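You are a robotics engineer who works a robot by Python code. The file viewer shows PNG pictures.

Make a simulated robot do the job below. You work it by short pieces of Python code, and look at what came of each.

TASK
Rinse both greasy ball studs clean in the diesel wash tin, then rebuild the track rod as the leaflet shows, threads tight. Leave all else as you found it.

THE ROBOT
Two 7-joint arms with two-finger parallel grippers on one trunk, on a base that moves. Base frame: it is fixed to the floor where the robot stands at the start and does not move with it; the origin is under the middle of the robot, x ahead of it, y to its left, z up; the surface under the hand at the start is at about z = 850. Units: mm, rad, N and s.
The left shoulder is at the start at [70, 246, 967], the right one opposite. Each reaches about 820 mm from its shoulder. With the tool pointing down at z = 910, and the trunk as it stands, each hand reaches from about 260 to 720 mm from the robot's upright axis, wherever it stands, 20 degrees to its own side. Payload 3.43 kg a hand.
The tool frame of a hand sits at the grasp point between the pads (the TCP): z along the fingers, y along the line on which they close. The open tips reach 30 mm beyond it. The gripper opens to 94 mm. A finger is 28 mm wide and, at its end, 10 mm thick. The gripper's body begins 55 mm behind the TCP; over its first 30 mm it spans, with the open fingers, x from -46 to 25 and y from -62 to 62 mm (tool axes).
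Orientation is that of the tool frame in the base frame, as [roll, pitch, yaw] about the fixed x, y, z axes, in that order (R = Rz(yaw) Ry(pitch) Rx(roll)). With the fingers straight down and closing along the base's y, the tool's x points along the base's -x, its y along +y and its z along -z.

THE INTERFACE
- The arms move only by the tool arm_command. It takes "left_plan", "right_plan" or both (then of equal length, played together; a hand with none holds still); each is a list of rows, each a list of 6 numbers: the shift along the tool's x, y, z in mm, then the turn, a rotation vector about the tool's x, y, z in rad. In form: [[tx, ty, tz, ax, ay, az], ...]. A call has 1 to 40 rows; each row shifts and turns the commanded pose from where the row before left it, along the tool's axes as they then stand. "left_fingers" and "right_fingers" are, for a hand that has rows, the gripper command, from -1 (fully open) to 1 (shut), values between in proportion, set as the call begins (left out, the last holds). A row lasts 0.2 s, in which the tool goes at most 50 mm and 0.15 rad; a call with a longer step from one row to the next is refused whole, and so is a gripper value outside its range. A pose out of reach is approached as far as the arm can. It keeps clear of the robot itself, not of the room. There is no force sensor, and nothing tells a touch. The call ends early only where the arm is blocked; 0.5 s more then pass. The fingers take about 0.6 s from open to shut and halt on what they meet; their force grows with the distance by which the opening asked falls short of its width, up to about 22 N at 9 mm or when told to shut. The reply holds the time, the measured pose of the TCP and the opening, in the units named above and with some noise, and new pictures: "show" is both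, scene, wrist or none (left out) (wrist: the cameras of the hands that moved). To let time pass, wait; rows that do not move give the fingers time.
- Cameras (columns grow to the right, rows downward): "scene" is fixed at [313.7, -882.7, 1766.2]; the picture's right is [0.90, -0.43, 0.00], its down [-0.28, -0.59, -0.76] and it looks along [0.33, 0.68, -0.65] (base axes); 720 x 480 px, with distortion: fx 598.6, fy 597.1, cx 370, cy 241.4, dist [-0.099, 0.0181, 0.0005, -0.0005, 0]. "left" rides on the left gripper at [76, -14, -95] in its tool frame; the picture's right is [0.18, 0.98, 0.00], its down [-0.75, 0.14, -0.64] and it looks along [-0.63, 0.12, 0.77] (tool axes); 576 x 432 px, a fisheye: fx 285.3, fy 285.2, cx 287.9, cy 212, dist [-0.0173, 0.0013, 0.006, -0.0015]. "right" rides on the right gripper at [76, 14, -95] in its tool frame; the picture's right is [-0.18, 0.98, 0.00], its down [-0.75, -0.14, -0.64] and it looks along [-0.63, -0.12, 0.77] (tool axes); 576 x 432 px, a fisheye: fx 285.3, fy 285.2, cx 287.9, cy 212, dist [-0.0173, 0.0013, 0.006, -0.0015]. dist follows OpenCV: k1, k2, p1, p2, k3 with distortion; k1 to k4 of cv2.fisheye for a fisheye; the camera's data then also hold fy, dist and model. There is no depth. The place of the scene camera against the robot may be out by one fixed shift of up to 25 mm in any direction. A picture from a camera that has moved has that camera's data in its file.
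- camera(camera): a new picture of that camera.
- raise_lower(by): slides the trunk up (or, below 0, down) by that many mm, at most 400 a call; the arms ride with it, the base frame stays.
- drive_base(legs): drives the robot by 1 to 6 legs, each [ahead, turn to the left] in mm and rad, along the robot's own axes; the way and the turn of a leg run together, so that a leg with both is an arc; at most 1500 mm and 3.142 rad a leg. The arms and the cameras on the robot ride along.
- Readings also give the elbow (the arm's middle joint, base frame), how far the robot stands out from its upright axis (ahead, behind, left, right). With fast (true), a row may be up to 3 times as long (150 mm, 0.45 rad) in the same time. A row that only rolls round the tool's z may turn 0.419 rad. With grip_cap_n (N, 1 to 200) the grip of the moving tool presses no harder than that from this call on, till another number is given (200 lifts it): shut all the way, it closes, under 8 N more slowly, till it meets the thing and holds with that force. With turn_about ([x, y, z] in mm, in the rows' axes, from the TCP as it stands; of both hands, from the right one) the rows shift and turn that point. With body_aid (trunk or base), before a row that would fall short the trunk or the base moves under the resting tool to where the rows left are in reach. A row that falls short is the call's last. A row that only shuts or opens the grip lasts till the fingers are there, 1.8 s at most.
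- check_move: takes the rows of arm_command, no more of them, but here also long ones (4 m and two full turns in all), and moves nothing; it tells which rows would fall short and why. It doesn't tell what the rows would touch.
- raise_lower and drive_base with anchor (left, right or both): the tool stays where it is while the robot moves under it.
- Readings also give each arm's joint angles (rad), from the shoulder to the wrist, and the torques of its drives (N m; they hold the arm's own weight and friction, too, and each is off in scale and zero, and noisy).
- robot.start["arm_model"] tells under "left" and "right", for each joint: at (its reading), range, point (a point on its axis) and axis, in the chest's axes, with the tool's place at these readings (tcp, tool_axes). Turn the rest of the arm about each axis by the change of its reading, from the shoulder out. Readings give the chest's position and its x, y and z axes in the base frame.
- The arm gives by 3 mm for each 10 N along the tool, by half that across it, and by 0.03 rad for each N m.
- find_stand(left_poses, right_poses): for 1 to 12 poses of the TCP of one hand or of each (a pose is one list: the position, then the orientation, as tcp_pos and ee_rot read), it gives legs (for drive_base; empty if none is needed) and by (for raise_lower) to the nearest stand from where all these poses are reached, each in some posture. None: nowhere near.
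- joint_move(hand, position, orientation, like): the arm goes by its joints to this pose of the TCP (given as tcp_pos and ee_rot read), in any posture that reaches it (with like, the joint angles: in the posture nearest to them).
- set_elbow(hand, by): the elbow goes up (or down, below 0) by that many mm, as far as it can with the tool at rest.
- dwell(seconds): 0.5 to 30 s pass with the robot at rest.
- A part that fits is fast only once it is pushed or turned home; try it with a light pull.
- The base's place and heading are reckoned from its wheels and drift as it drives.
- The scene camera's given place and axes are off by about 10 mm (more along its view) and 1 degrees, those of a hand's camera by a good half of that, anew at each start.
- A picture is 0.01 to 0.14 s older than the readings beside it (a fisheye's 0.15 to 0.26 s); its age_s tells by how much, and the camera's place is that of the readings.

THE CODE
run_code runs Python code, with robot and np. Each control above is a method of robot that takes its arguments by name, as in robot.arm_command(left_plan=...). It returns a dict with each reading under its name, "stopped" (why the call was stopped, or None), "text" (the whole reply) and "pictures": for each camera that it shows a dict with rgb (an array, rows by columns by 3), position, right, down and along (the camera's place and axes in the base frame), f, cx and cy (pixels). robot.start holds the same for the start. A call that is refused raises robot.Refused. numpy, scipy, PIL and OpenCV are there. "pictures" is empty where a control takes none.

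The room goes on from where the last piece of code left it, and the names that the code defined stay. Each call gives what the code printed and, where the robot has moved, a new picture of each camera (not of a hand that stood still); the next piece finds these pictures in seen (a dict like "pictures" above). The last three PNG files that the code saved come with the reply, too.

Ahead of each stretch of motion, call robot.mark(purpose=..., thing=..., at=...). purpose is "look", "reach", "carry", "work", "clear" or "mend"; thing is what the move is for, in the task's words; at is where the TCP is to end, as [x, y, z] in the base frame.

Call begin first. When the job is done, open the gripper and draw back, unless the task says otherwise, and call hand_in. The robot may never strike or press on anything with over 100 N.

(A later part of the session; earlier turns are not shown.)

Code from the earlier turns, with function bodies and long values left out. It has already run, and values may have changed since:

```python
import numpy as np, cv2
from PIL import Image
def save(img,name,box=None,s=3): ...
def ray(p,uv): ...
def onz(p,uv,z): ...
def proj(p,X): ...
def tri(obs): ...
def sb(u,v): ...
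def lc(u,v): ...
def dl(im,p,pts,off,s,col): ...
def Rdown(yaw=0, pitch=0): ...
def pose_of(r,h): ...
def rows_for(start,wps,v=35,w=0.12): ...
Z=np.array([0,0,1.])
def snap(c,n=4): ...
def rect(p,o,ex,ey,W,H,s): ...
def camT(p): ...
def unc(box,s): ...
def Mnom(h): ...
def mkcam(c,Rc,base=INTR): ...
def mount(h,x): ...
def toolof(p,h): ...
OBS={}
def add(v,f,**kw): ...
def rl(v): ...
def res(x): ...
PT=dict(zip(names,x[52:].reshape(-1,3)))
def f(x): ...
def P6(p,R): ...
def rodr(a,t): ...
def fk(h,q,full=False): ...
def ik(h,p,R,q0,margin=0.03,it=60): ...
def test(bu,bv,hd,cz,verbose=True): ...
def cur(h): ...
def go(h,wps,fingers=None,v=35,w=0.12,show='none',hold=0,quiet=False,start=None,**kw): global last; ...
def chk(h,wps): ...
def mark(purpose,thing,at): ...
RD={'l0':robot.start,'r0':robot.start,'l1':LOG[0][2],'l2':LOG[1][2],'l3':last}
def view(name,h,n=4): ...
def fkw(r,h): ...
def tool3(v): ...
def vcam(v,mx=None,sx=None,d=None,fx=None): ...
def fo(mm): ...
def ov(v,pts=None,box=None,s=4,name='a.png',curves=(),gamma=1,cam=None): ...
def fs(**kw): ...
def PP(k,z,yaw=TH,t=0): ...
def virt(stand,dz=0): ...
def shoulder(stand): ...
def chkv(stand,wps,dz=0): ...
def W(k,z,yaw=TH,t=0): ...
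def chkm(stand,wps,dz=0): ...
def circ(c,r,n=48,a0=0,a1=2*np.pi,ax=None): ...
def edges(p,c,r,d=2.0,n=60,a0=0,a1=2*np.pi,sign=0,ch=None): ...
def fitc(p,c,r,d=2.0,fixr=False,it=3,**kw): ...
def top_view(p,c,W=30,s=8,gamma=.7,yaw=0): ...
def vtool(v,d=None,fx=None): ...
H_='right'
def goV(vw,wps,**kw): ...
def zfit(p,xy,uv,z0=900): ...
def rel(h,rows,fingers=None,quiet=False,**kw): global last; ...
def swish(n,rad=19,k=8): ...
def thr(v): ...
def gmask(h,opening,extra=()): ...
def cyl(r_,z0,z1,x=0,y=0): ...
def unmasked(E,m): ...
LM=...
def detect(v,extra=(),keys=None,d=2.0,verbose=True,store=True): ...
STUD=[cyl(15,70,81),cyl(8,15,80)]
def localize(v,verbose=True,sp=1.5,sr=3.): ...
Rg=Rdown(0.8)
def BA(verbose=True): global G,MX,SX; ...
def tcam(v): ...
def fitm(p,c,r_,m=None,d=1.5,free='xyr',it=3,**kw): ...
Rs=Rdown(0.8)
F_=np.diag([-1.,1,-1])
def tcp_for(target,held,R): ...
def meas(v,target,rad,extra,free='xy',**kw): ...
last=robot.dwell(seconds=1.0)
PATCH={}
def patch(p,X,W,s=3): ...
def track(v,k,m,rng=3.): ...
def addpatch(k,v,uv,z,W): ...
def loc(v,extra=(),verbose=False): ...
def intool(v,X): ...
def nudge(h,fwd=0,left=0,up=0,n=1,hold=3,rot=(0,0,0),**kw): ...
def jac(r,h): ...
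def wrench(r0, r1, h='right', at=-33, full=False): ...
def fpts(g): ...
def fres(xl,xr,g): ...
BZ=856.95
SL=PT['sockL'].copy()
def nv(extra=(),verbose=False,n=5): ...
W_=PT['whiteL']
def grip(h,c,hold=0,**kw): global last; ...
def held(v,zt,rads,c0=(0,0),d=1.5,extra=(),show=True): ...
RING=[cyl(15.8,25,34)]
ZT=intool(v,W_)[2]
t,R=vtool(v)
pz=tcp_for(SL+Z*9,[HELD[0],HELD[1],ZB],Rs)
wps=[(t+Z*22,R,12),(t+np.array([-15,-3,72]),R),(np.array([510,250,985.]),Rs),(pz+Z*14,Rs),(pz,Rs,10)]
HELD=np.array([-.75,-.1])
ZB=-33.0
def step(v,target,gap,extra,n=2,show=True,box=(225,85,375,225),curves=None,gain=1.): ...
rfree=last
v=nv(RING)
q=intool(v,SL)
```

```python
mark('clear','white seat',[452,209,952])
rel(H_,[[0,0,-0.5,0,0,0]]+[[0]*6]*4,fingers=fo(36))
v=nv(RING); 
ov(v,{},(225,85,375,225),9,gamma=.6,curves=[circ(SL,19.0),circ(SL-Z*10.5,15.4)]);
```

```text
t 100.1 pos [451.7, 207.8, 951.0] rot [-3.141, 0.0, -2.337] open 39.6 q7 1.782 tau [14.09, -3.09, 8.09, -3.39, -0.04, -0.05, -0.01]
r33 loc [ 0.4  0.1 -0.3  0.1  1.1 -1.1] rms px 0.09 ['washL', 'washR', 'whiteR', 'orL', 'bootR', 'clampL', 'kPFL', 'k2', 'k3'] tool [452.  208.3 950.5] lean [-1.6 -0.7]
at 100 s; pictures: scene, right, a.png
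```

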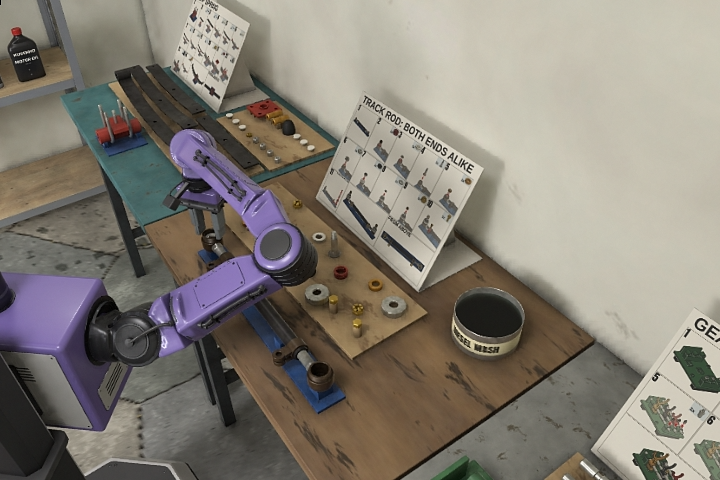

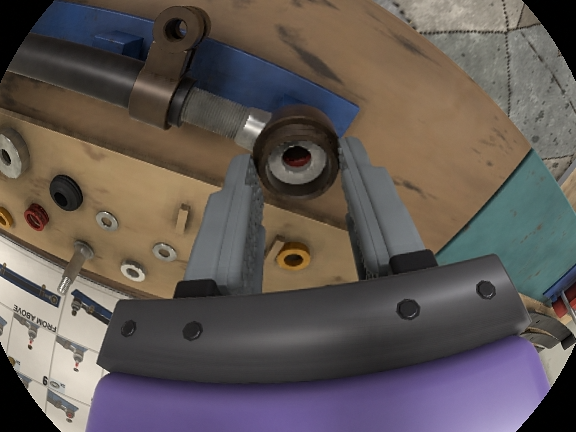

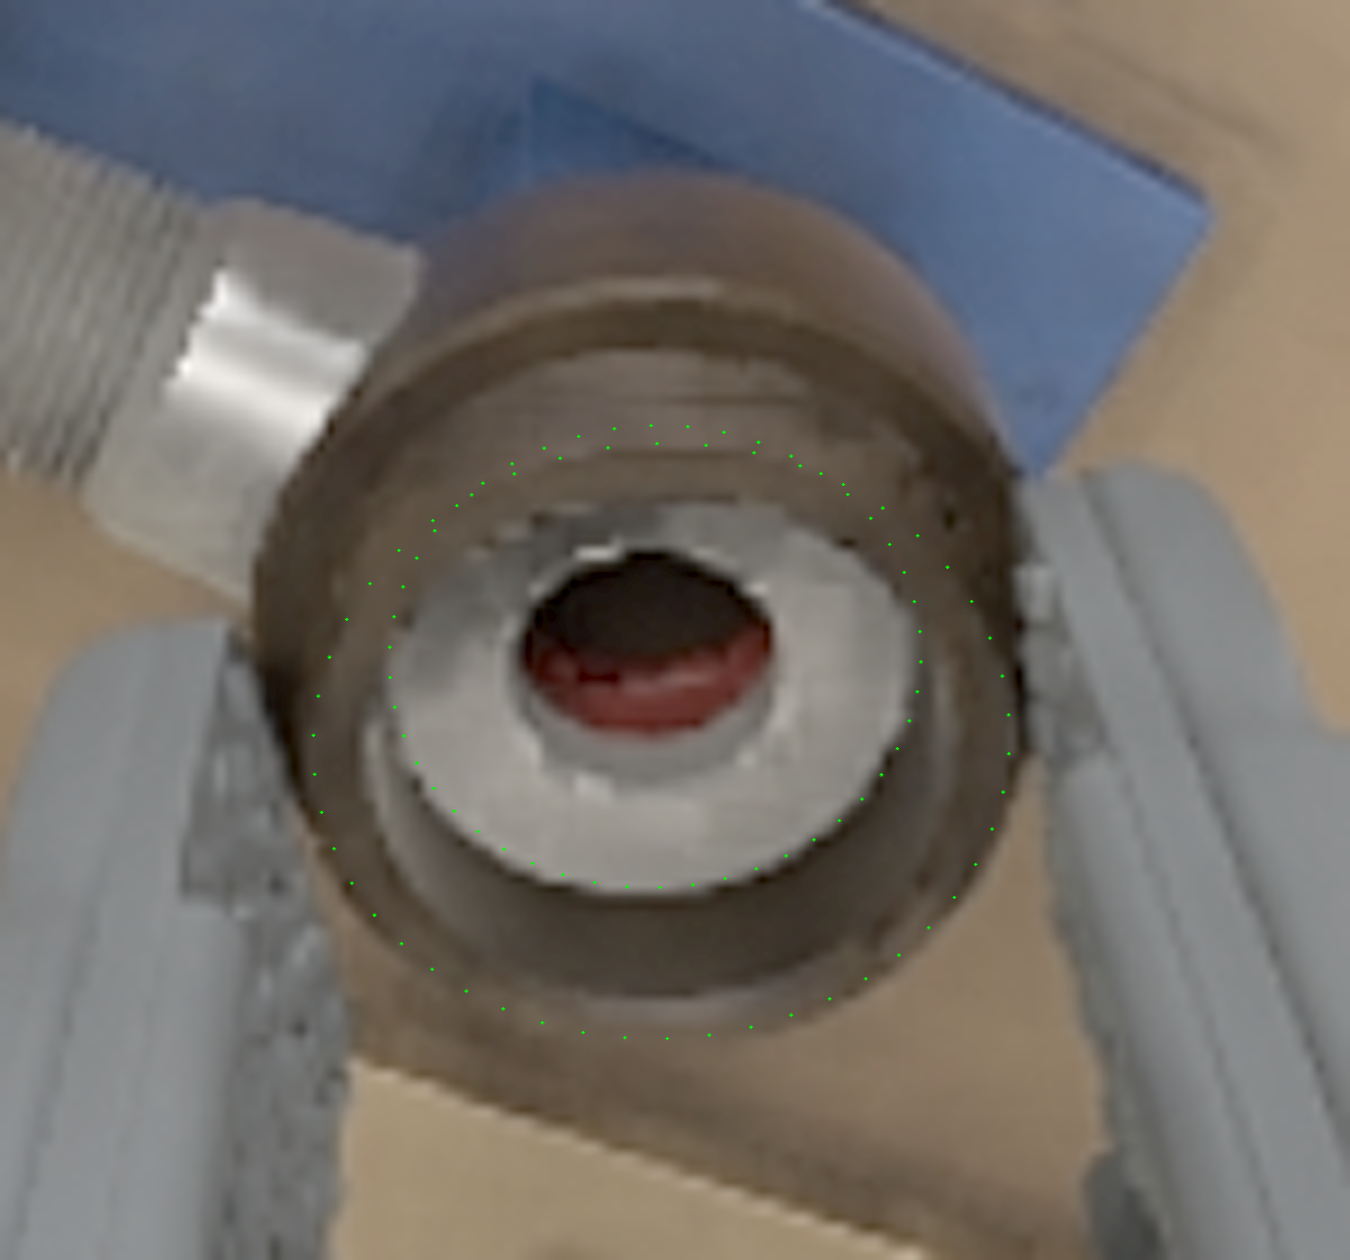

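```python
t,R=vtool(v); S1=np.array([564.5,213.5,922.2])
mark('reach','ball stud',np.r_[S1[:2],937])
wps=[(t,R),(t+Z*14,R,14),(np.r_[S1[:2]-[25,1],972],Rg),(np.r_[S1[:2],962],Rg,14)]
goV(v,wps,fingers=fo(45),v=32,hold=3)
v=nv([cyl(9,38,105)],True)
p=vcam(v)
def studfit(v,S,yaw):
    p=vcam(v); m=gmask(H_,RD[v][H_+'_opening'])
    a,e,E=fitm(p,S,5.9,m,d=2.5,free='xy',a0=yaw-1.7,a1=yaw+1.7); print('top',np.round(a,2).tolist(),round(e,2),len(E))
    b,e,E=fitm(p,np.r_[a[:2],860.5],14.6,m,d=2,free='xy',a0=yaw+0.9,a1=yaw+5.4); print('base',np.round(b,2).tolist(),round(e,2),len(E))
    ov(v,{},(230,70,370,210),9,gamma=.8,curves=[circ(a[:3],5.9),circ(b[:3],14.6)]); return a,b
a,b=studfit(v,S1,0.8)
```

```text
right t 102.7 pos [563.3 213.6 962.9] err [-1.2  0.1  0.9] roterr [ 3.9 -4.6 -4.4] open 44.6 q [2.473, 1.121, 0.997, 1.709, -0.393, -2.222, 1.548]
washL d [0.1 0.1] r [6.4, 12.51] e 0.17 100 
washR d [-0. -0.] r [6.36, 12.65] e 0.14 120 
whiteR d [ 0.  -0.1] r [8.27, 15.37] e 0.17 117 
redR d [-0.1 -0.5] r [9.92] e 0.10 30 BAD
bootR d [-0.  0.] r [8.46] e 0.05 56 
k1 ncc 0.98 [ 0. -0.]
krib ncc 0.96 [-0.6  1.6]
r34 loc [-0.   0.2 -0.1 -1.4 -0.9 -0.1] rms px 0.45 ['washL', 'washR', 'whiteR', 'bootR', 'k1', 'krib'] tool [564.1 213.6 963. ] lean [4.5 2. ]
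top [562.15, 212.79, 922.2, 5.9] 0.22 53
base [562.3, 212.8, 860.5, 14.6] 0.2 54
at 103 s; pictures: scene, right, a.png
```

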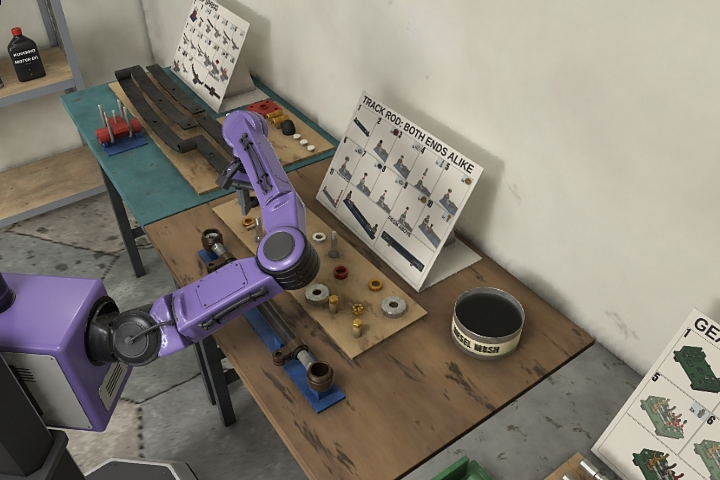

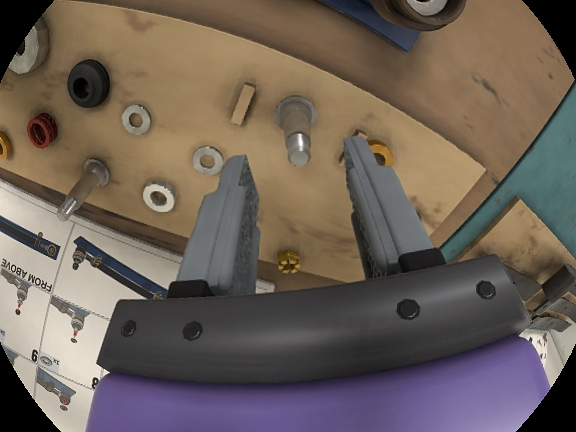

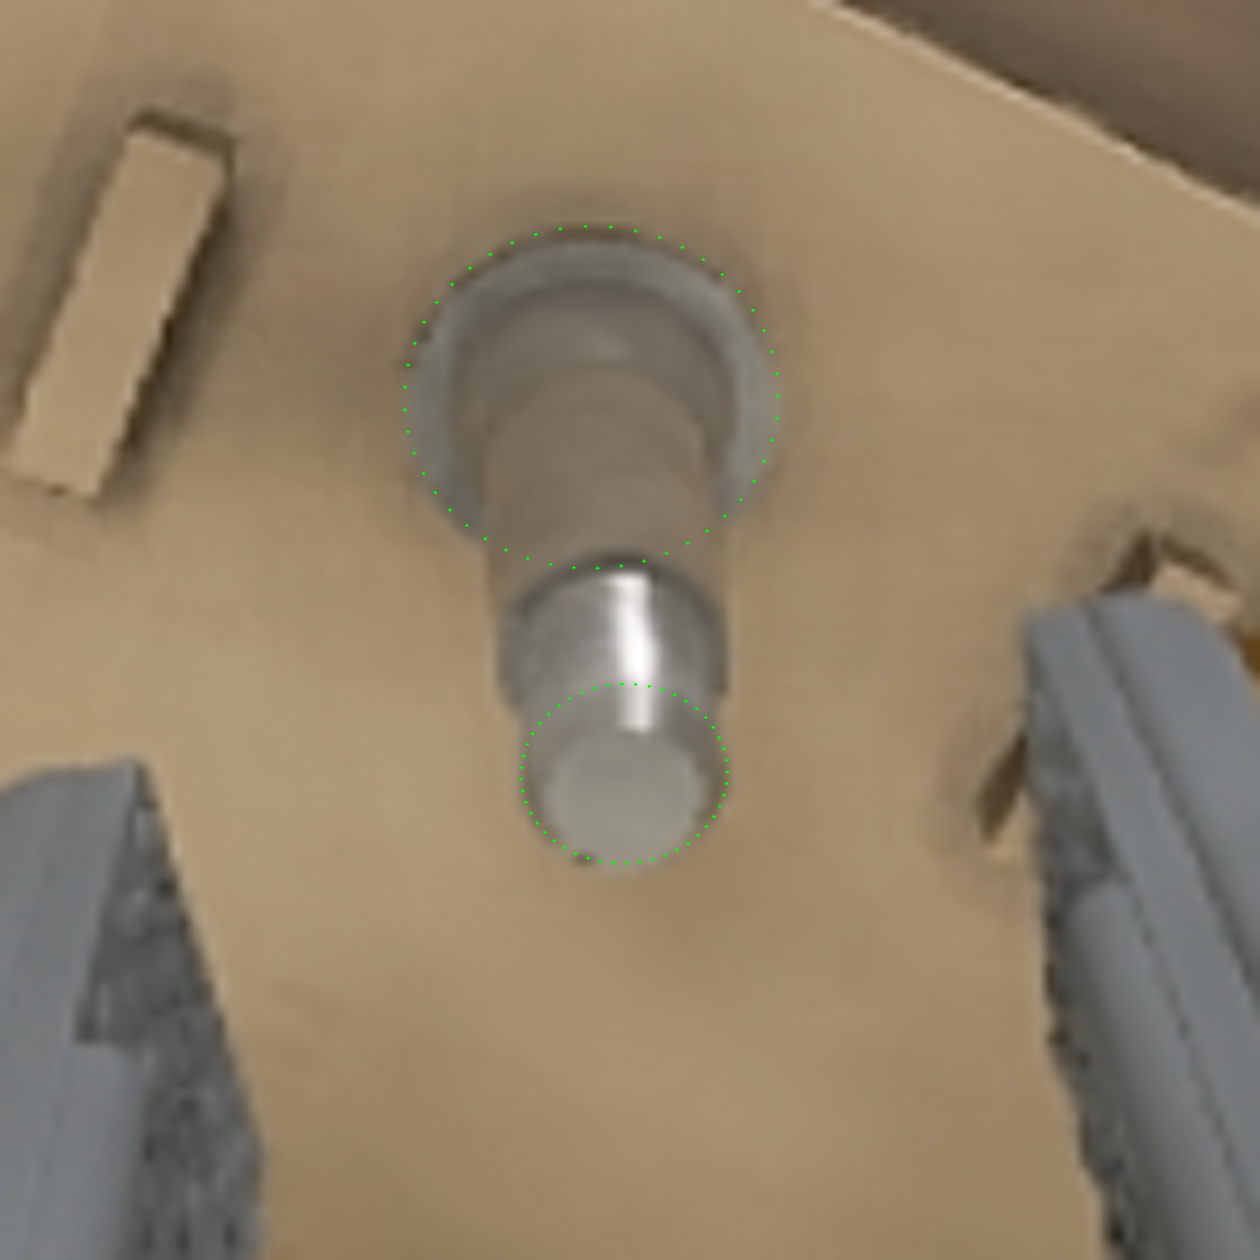

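```python
del PATCH['krib']
for k in [k for k in OBS if k[1]=='krib']: del OBS[k]
loc(v,[cyl(9,38,105)]); a,b=studfit(v,np.r_[a[:2],922.2],0.8)
goV(v,[(np.r_[b[:2],938.3],Rg)],v=13,hold=1)
grip(H_,1)
v=nv(STUD); t,R=vtool(v); ZB=BZ-t[2]
def heldbase(v,c0=(0,0)):
    pt=tcam(v); m=gmask(H_,RD[v][H_+'_opening'])
    x,e,E=fitm(pt,[c0[0],c0[1],ZB+3.5],14.6,m,d=2,free='xy',a0=1.2,a1=5.1); print(' base',np.round(x,2).tolist(),round(e,2),len(E)); return x[:2]
HELD=heldbase(v)
assert 9.5<last['right_opening']<11.5
pz=tcp_for(SL+Z*9,[HELD[0],HELD[1],ZB],Rs)
wps=[(t+Z*25,R,12),(np.r_[t[:2]-[25,0],pz[2]+8],Rs),(pz+[15,0,10],Rs),(pz,Rs,10)]
print(chk(H_,wps)); mark('carry','ball stud',pz-Z*19)
goV(v,wps,v=32,hold=3)
v=nv(STUD); print('socket',intool(v,SL),'bottom',ZB); print(heldbase(v,HELD))
t,R=vtool(v)
ov(v,{},(235,65,365,195),10,gamma=.6,curves=[circ(SL,19.0),circ(SL,16.0),circ(t+R@F_@np.r_[HELD,ZB+3.5],14.6)]);
```

```text
r34 loc [ 0.3 -0.  -0.1 -0.3  0.1  0.3] rms px 0.05 ['washL', 'washR', 'whiteR', 'bootR', 'k1'] tool [564.4 213.4 962.9] lean [3.5 3.1]
top [562.4, 212.61, 922.2, 5.9] 0.21 57
base [562.49, 212.68, 860.5, 14.6] 0.19 54
right t 103.6 pos [562.8 212.4 936.4] err [ 0.3 -0.3 -1.9] roterr [ 2.5 -3.2  2.6] open 44.6 q [2.44, 1.157, 0.988, 1.763, -0.469, -2.155, 1.517]
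open 10.9 [562.9, 212.3, 936.3] None
r35 loc [-0.3  0.3 -0.1 -0.6 -0.3  0.4] rms px 0.06 ['washL', 'washR', 'whiteR', 'orL', 'bootR', 'k1'] tool [562.7 212.5 937. ] lean [ 3.3 -0.5]
 base [0.08, 0.23, -76.54, 14.6] 0.2 54
every row is in reach
right t 107.1 pos [ 450.2  208.1 1009.9] err [-1.8  0.3  1.1] roterr [-5.4  0.2  3.6] open 10.9 q [2.662, 1.009, 1.002, 1.899, -0.145, -2.238, 1.826]
r36 loc [ 0.3  0.1 -0.8 -1.4  0.3 -0.5] rms px 0.16 ['washL', 'whiteR', 'orR', 'bootR', 'clampL', 'kPFL', 'k1', 'k2', 'k3', 'k4'] tool [ 451.   208.4 1010. ] lean [-1.1 -5.8]
socket [  0.7  -0.6 -90.2] bottom -80.0435587813439
 base [1.04, 0.04, -76.54, 14.6] 0.11 55
[1. 0.]
at 107 s; pictures: scene, right, a.png
```

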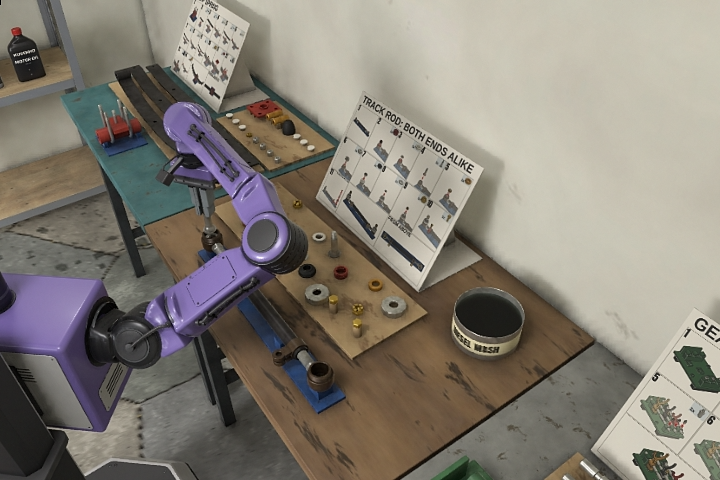

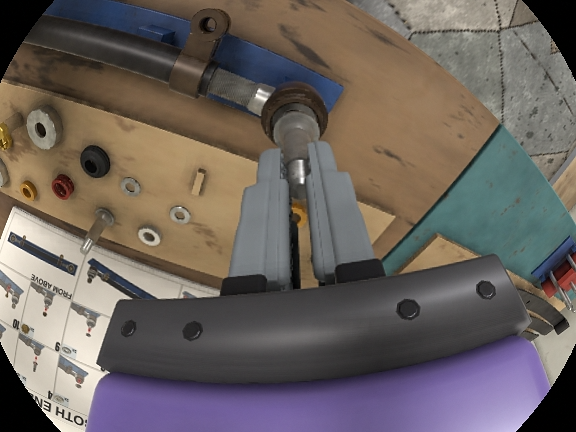

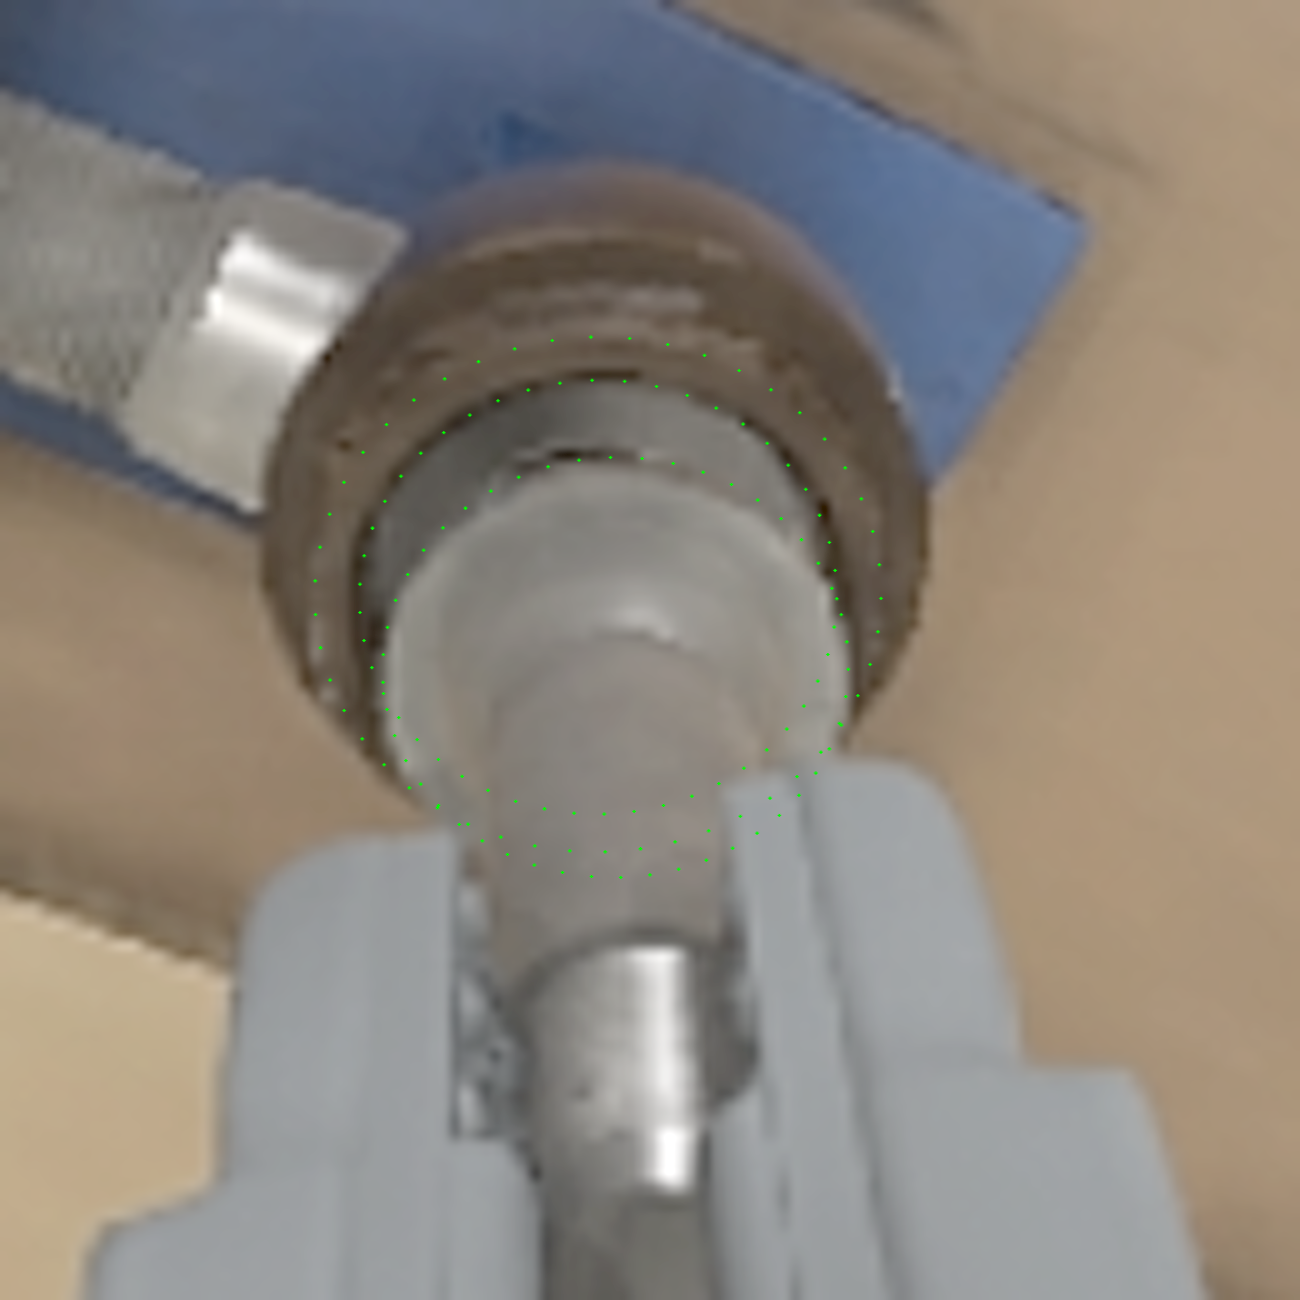

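```python
HELD=np.array([.4,.15]); rfree=last
v,off,gap,w=step(v,SL,1.5,STUD,show=False)
if np.hypot(*off)<1.6:
    rel(H_,[[-off[0],off[1],0.5,0,0,0]]+[[0,0,(gap+7)/3,0,0,0]]*3+[[0]*6]*3)
    wrench(rfree,last,at=ZB); v=nv(STUD); q=intool(v,SL); print(q[:2]-HELD,'gap',ZB-q[2])
ov(v,{},(235,65,365,195),10,gamma=.6,curves=[circ(SL,19.0)]);
```

```text
F [1.4, -0.3, 0.5] M [0.14, 0.3, 0.02] res [0.2, -0.08, -0.12, -0.03, 0.0, 0.01, -0.0]
r37 loc [-0.4 -0.1  0.5 -1.1  1.2  0.5] rms px 0.22 ['washL', 'washR', 'whiteR', 'orR', 'redR', 'bootR', 'clampL', 'kPFL', 'k1', 'k2', 'k3', 'k4'] tool [ 452.3  208.4 1001.5] lean [-1.4 -5.2]
  offset fwd,left [-0.61, 0.12] gap 1.7
t 109.7 pos [452.6, 207.4, 990.5] rot [-3.138, -0.004, -2.338] open 10.9 q7 1.812 tau [14.19, -3.2, 7.82, -4.31, 0.08, -0.12, -0.01]
F [1.1, -0.7, -0.3] M [0.27, 0.19, 0.01] res [-0.08, 0.06, 0.04, -0.01, 0.0, -0.0, 0.0]
r38 loc [-0.2 -0.2 -0.3 -0.1  0.4 -0.4] rms px 0.07 ['washL', 'whiteR', 'orR', 'bootR', 'clampL', 'kPFL', 'k1', 'k2', 'k3', 'k4'] tool [451.9 206.7 991.8] lean [-1.5 -5.8]
[0.9 1. ] gap -8.00170157805428
at 110 s; pictures: scene, right, a.png
```

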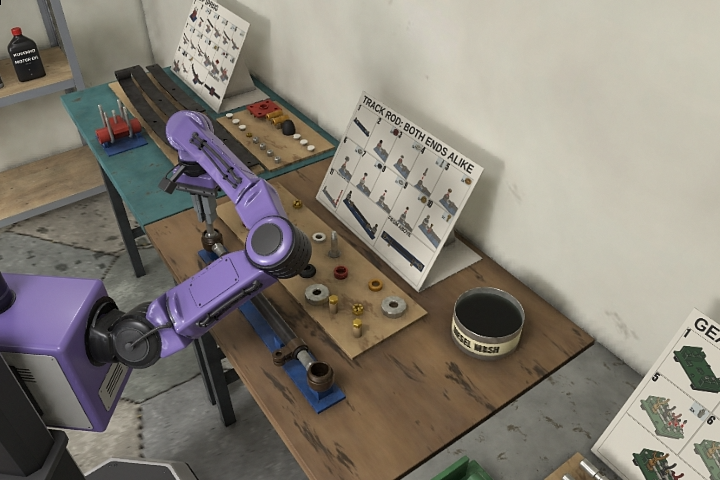

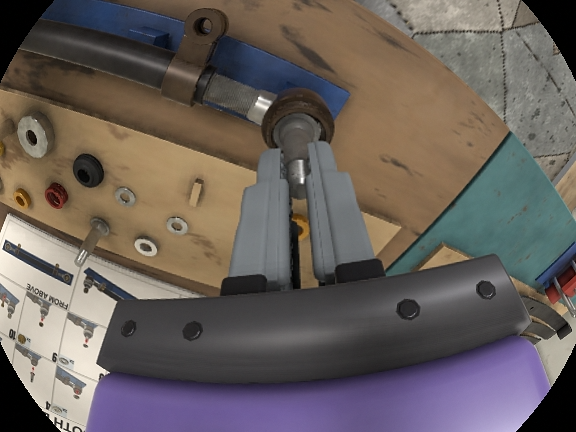

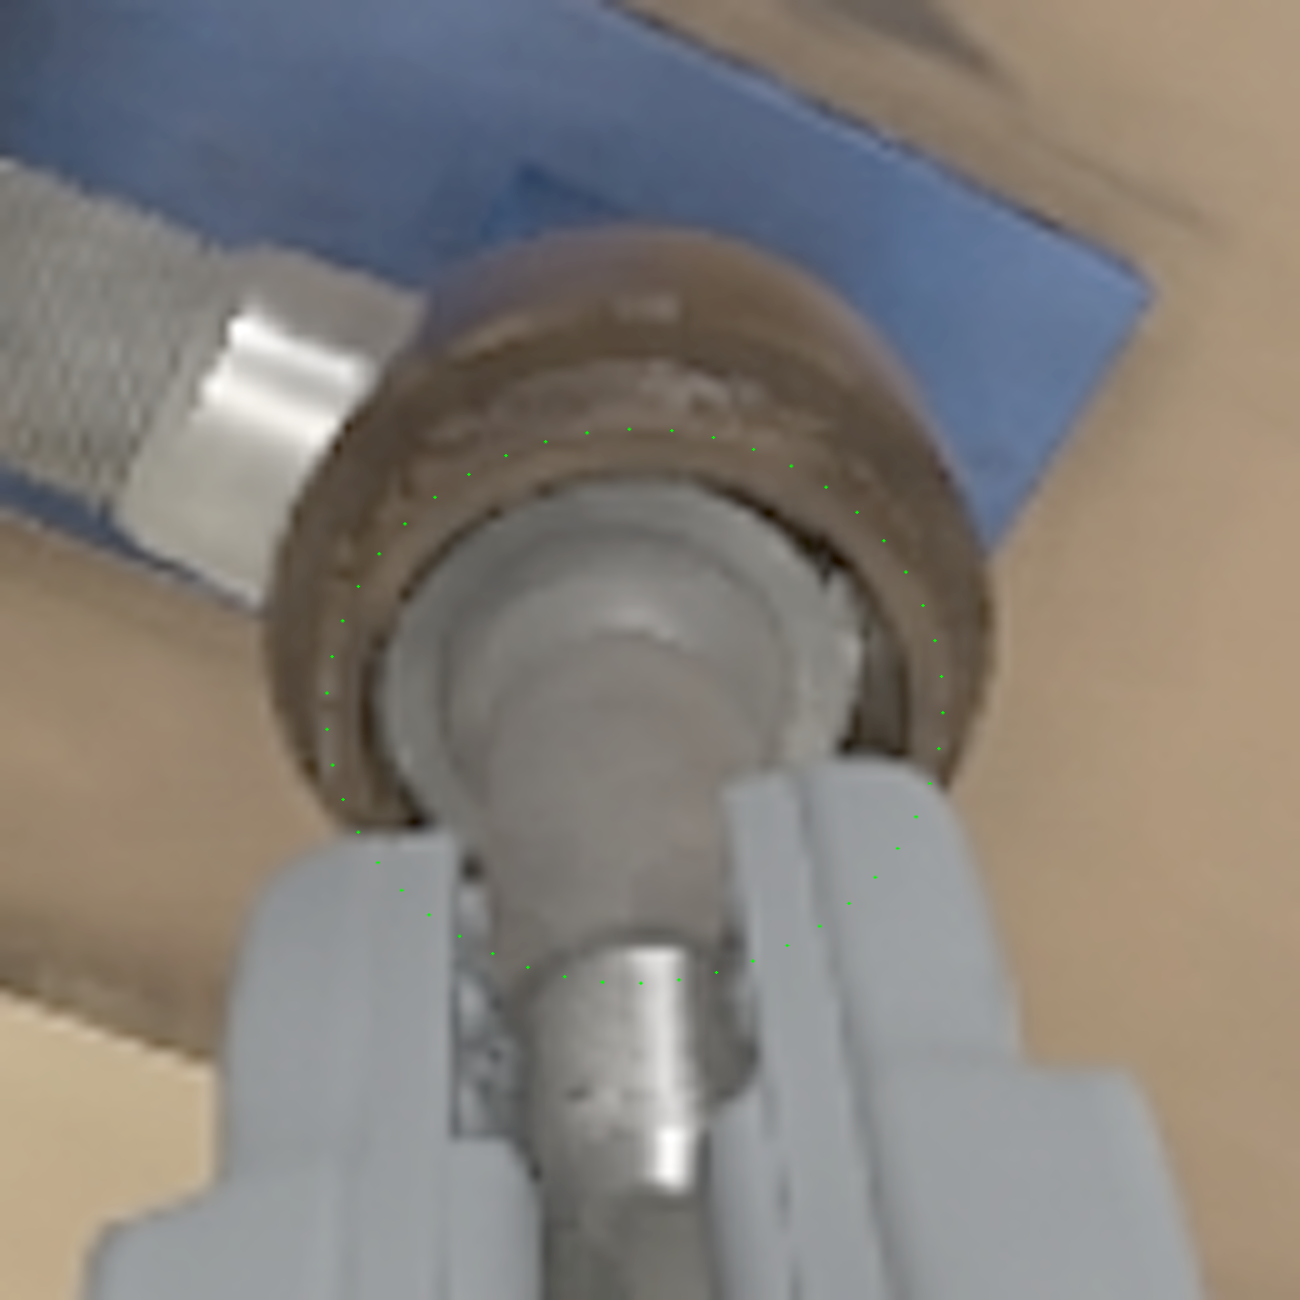

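```python
rfree=last; mark('work','ball stud',[452,208,988])
rel(H_,[[-0.7,0.9,0.3,0,0,0],[0]*6]+[[0,0,1.7,0,0,0]]*3+[[0]*6]*3)
wrench(rfree,last,at=ZB); v=nv(STUD); q=intool(v,SL); print(q[:2]-HELD,'gap',ZB-q[2])
ov(v,{},(235,65,365,195),10,gamma=.6,curves=[circ(SL,19.0)]);
```

```text
t 111.4 pos [452.5, 208.6, 988.8] rot [-3.138, -0.001, -2.339] open 10.9 q7 1.805 tau [11.76, -3.11, 6.11, -2.83, 0.08, -0.02, -0.02]
F [0.6, -0.6, 7.3] M [-0.0, 0.26, -0.01] res [0.17, -0.1, -0.11, -0.03, 0.0, 0.01, -0.0]
r39 loc [-0.2 -0.2 -0.5 -0.9  0.9  0.2] rms px 0.08 ['washR', 'whiteR', 'bootR', 'clampL', 'kPFL', 'k1', 'k2', 'k3', 'k4'] tool [451.8 208.4 988.9] lean [ 0.6 -4.6]
[-0.4 -0.3] gap -10.907708209811275
at 111 s; pictures: scene, a.png
```

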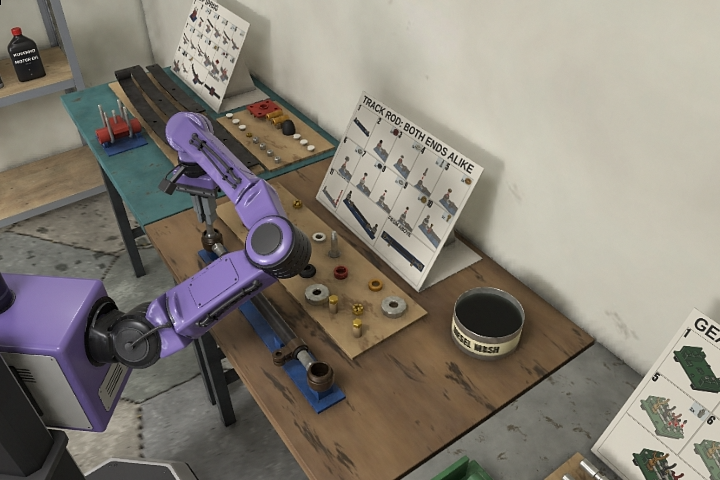

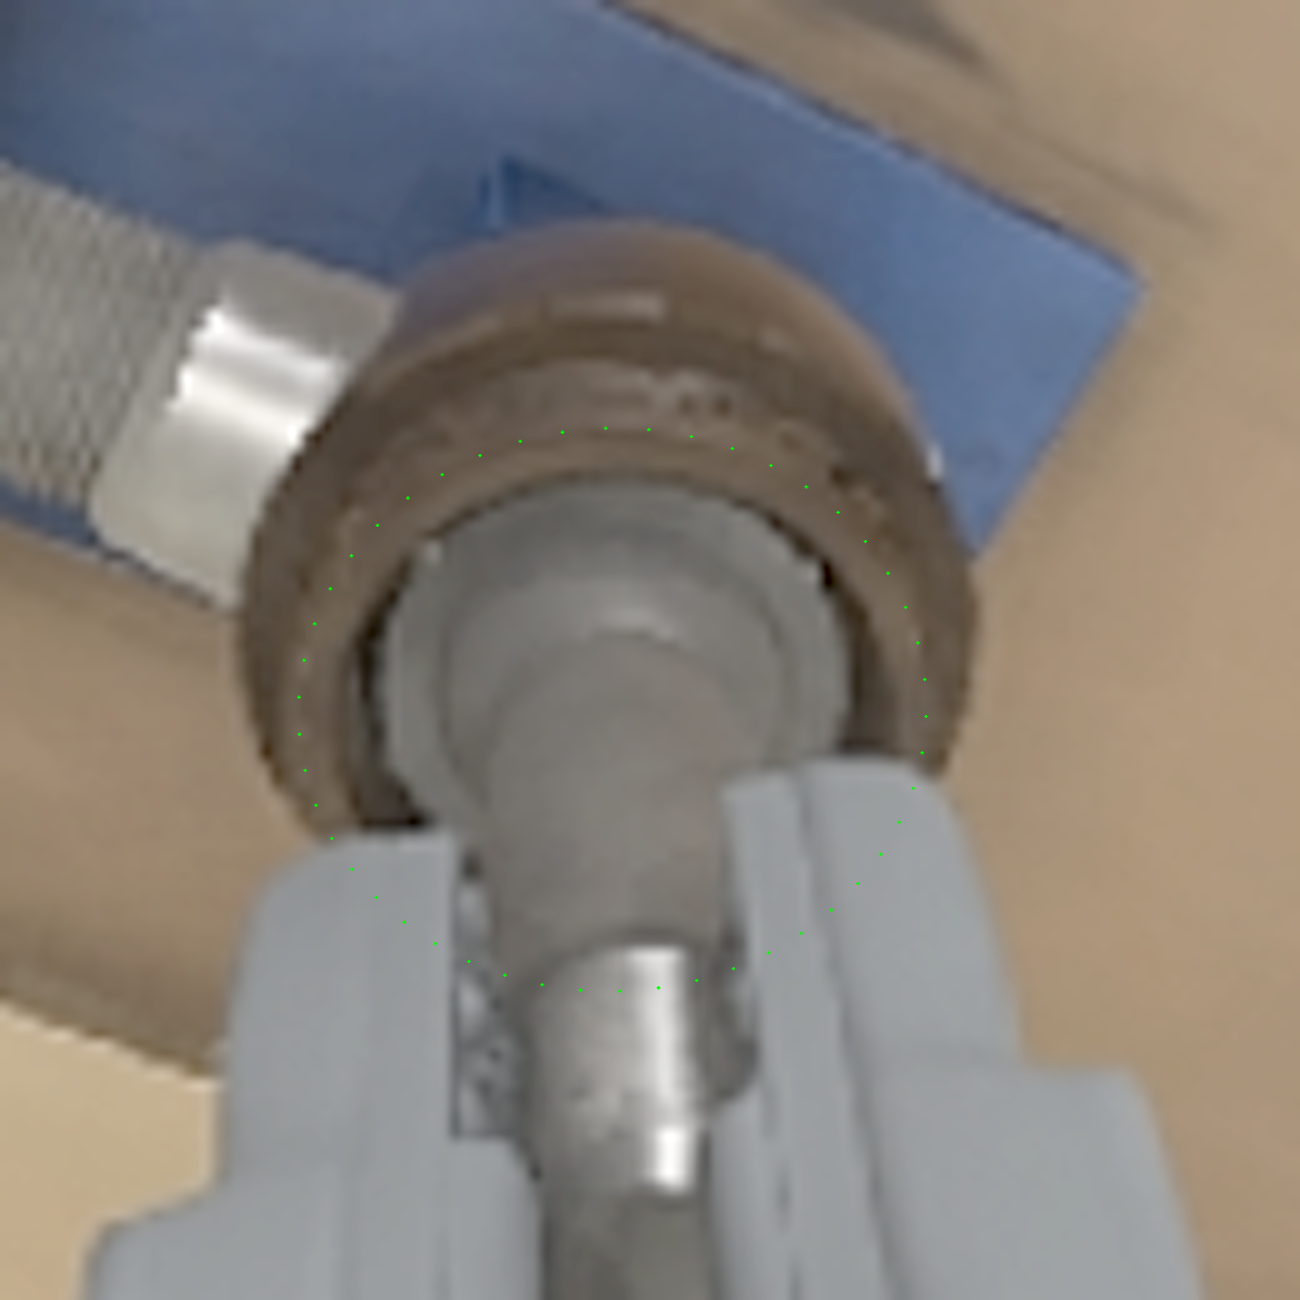

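```python
rel(H_,[[0,0,2,0,0,0]]*2+[[0]*6]*3)
wrench(rfree,last,at=ZB); v=nv(STUD); q=intool(v,SL); print(q[:2]-HELD,'gap',ZB-q[2],heldbase(v,HELD)); vA=v
rel(H_,[[0,0,-2.7,0,0,0]]*3+[[0]*6]*3)
wrench(rfree,last,at=ZB); v=nv(STUD); q=intool(v,SL); print(q[:2]-HELD,'gap',ZB-q[2],heldbase(v,HELD))
Image.fromarray(np.hstack([ov(w,{},(255,80,345,205),8,name=None,gamma=.6) for w in [vA,v]])).save('a.png')
```

```text
t 112.5 pos [452.1, 208.5, 988.7] rot [-3.137, 0.004, -2.34] open 10.9 q7 1.803 tau [7.61, -3.12, 3.38, -0.54, 0.41, 0.23, -0.02]
F [1.6, -2.1, 18.2] M [0.12, 0.29, -0.02] res [0.58, -0.21, -0.32, -0.03, 0.0, 0.03, -0.01]
r40 loc [-0.1 -0.1 -0.3 -0.5  1.5  1. ] rms px 0.10 ['orR', 'bootR', 'clampL', 'kPFL', 'k1', 'k2', 'k3', 'k4'] tool [451.4 208.3 988.9] lean [ 3.3 -1.2]
 base [0.78, -0.32, -76.54, 14.6] 0.29 54
[-0.4 -0.5] gap -10.919543584834315 [ 0.8 -0.3]
t 113.8 pos [451.3, 208.3, 991.8] rot [-3.138, -0.004, -2.34] open 10.9 q7 1.803 tau [14.14, -3.25, 7.95, -4.19, 0.05, -0.08, -0.02]
F [0.2, -0.4, 0.3] M [0.02, 0.13, -0.01] res [0.08, -0.04, -0.05, -0.01, 0.0, 0.0, -0.0]
r41 loc [ 0.9  0.2 -0.5  0.3  0.7  0.4] rms px 0.10 ['washL', 'whiteR', 'orR', 'bootR', 'clampL', 'kPFL', 'k1', 'k2', 'k3', 'k4'] tool [451.5 208.9 990.5] lean [-1.1 -5.9]
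 base [1.15, -0.3, -76.54, 14.6] 0.11 57
[-0.4 -0.8] gap -9.24783323812153 [ 1.1 -0.3]
at 114 s; pictures: scene, a.png
```

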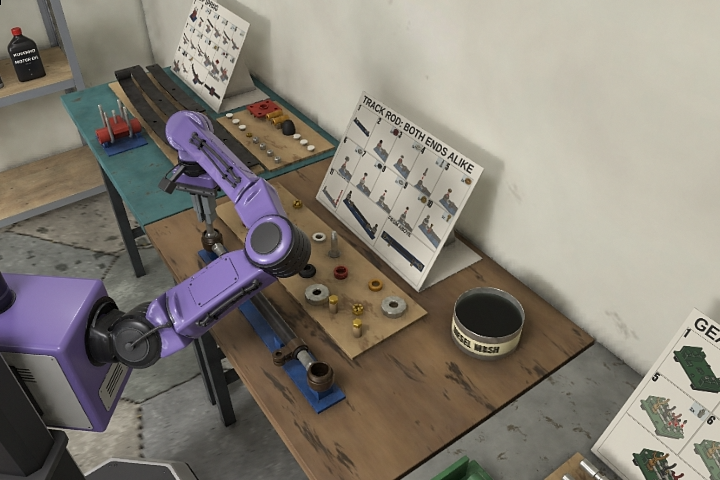

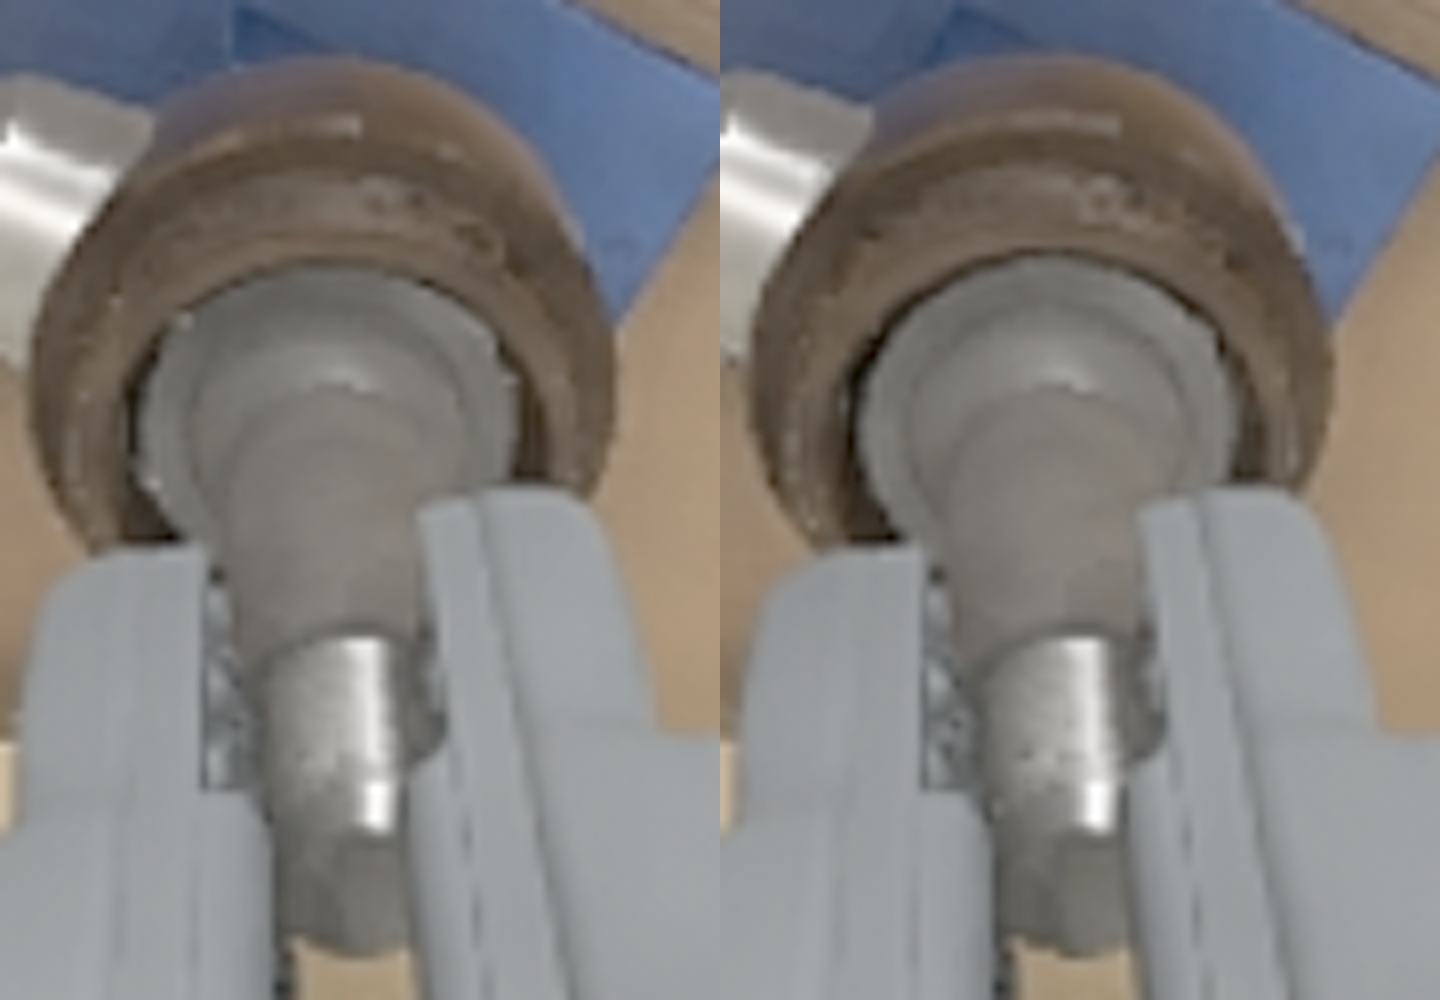

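```python
rel(H_,[[0.5,-0.4,1.5,0,0,0],[0,0,1.7,0,0,0]]+[[0]*6]*2)
wrench(rfree,last,at=ZB)
mark('clear','ball stud',[452,208,1020])
grip(H_,fo(44),hold=2)
ASM=[cyl(9,15,82)]
v=nv(ASM); p=vcam(v); m=gmask(H_,44)
x,e,E=fitm(p,np.r_[SL[:2],974.0],5.9,m,d=2.5,free='xy',a0=.8-1.7,a1=.8+1.7); print('top',x-np.r_[SL[:2],0,0],e)
ov(v,{},(235,75,365,215),9,gamma=.6,curves=[circ(SL,19.0),circ(np.r_[SL[:2],974],5.9),circ(np.r_[SL[:2],912.3],14.6)]);
```

```text
t 114.7 pos [451.1, 207.7, 988.4] rot [-3.14, -0.002, -2.34] open 10.9 q7 1.801 tau [13.23, -3.46, 6.72, -3.42, 0.36, -0.08, -0.01]
F [1.0, -0.4, 3.0] M [0.16, -0.09, 0.0] res [-0.24, 0.13, 0.14, 0.01, -0.0, -0.01, 0.0]
open 43.7 [450.2, 208.6, 988.6] None
r42 loc [ 0.9 -0.3 -0.2 -0.5  1.   0.9] rms px 0.10 ['whiteR', 'orL', 'redR', 'bootR', 'clampL', 'kPFL', 'k2', 'k3', 'k4'] tool [451.7 208.2 987.9] lean [-0.7 -3.4]
top [  0.1   0.  974.    5.9] 0.1846535853737281
at 116 s; pictures: scene, right, a.png
```

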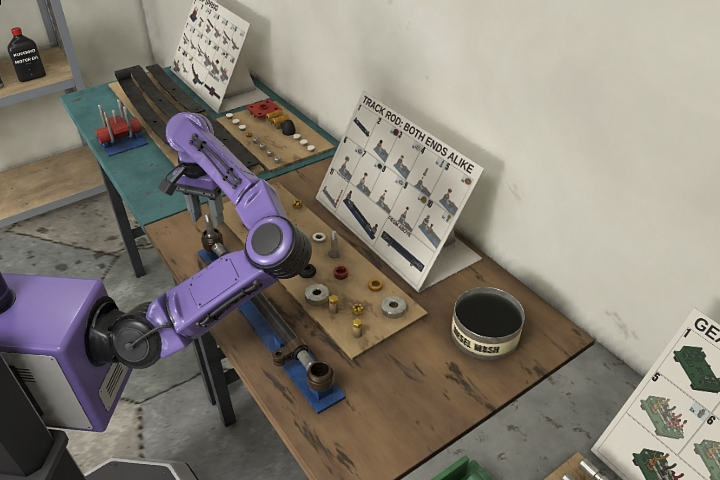

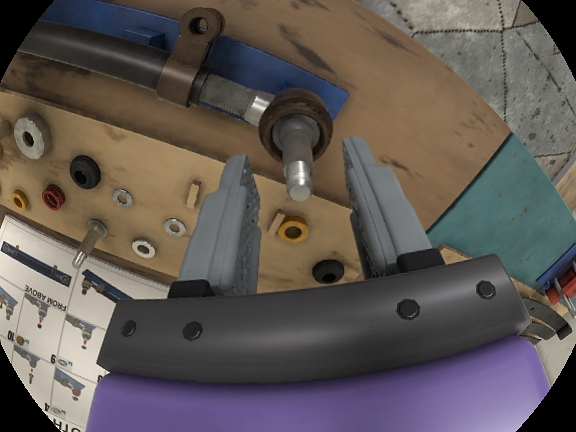

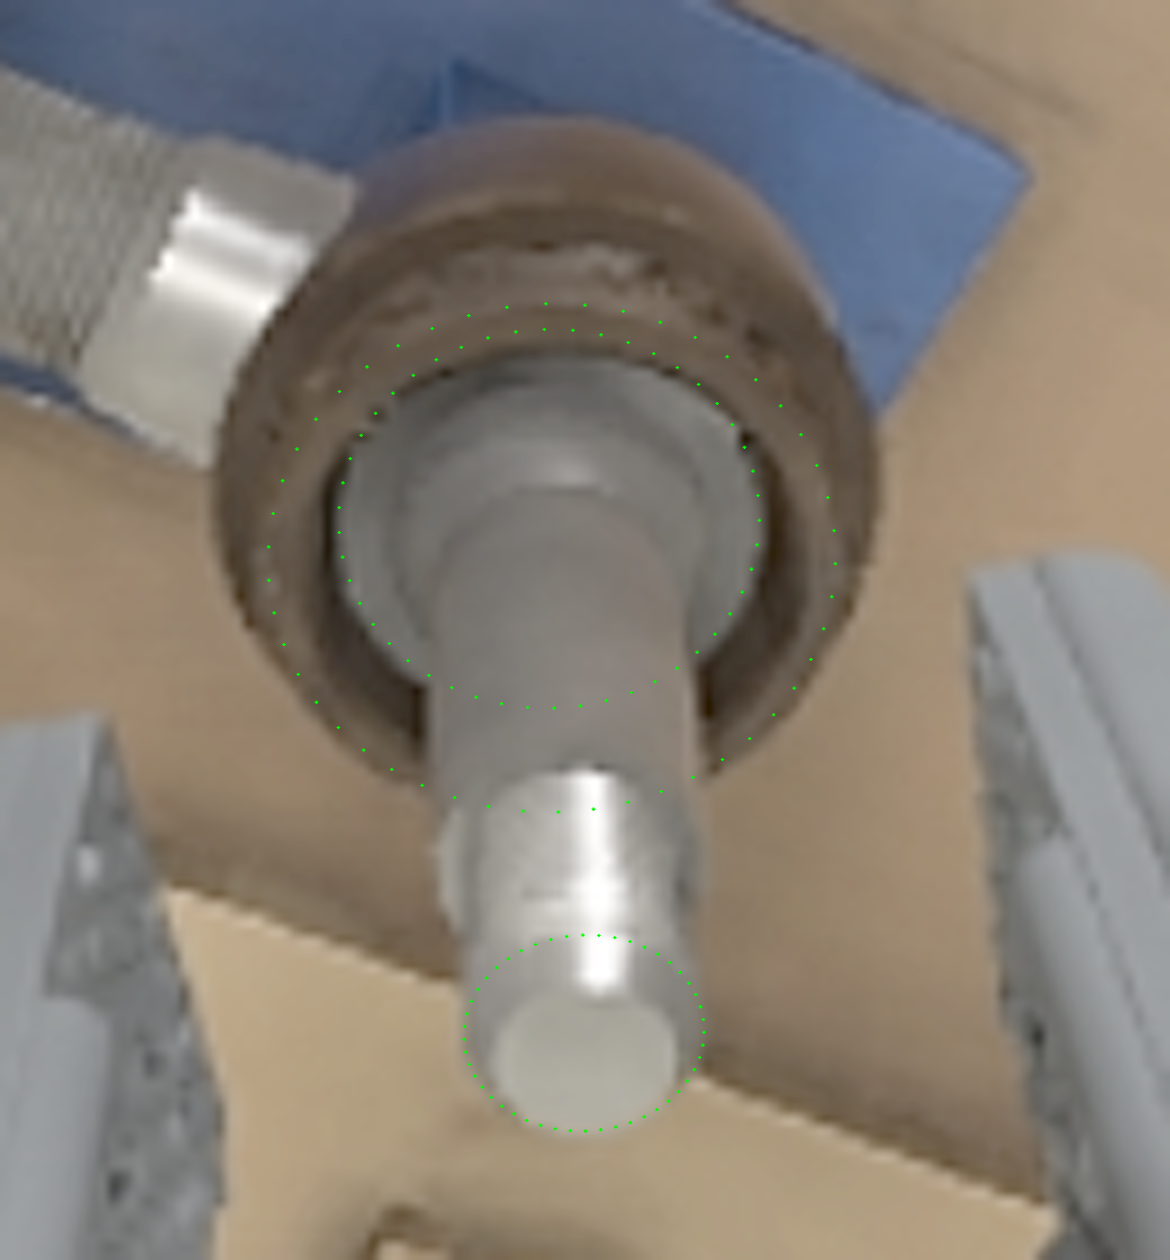

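```python
t,R=vtool(v); O_=PT['orL']; Ro=Rdown(0.2+np.pi/2); fw=np.array([np.cos(.8),np.sin(.8),0])
mark('reach','orange ring',np.r_[O_[:2],894])
wps=[(t+fw*40+Z*6,R,20),(np.r_[O_[:2]-[20,8],965],Rdown(1.35)),(np.r_[O_[:2],925],Ro),(np.r_[O_[:2],912],Ro,10)]
print(chk(H_,wps))
goV(v,wps,v=30,w=.14,hold=3)
v=nv((),True); print(intool(v,O_),last['right_elbow'])
ov(v,{},(200,70,400,240),7,gamma=.8,curves=[circ(O_,15.4),circ(O_,8.9),circ(np.r_[O_[:2],BZ],15.4)]);
```

```text
every row is in reach
right t 119.0 pos [555.  282.2 912.7] err [-0.9 -0.2  0.7] roterr [ 2.4  3.1 -3.2] open 43.7 q [2.077, 0.995, 1.29, 1.59, -0.569, -2.117, 0.569]
orL d [ 0. -0.] r [8.88] e 0.07 60 
kPFL ncc 0.16 None
k1 ncc 1.00 [-0.  0.]
k3 ncc 0.57 [-0.1  0.2]
k4 ncc 0.01 None
r43 loc [ 0.2 -0.4 -0.4 -0.2 -0.4  0.5] rms px 0.02 ['orL', 'k1'] tool [556.  281.9 911.7] lean [-2.2  2.7]
[  0.4  -0.1 -43.8] [542.6, -53.4, 1047.0]
at 119 s; pictures: scene, right, a.png
```

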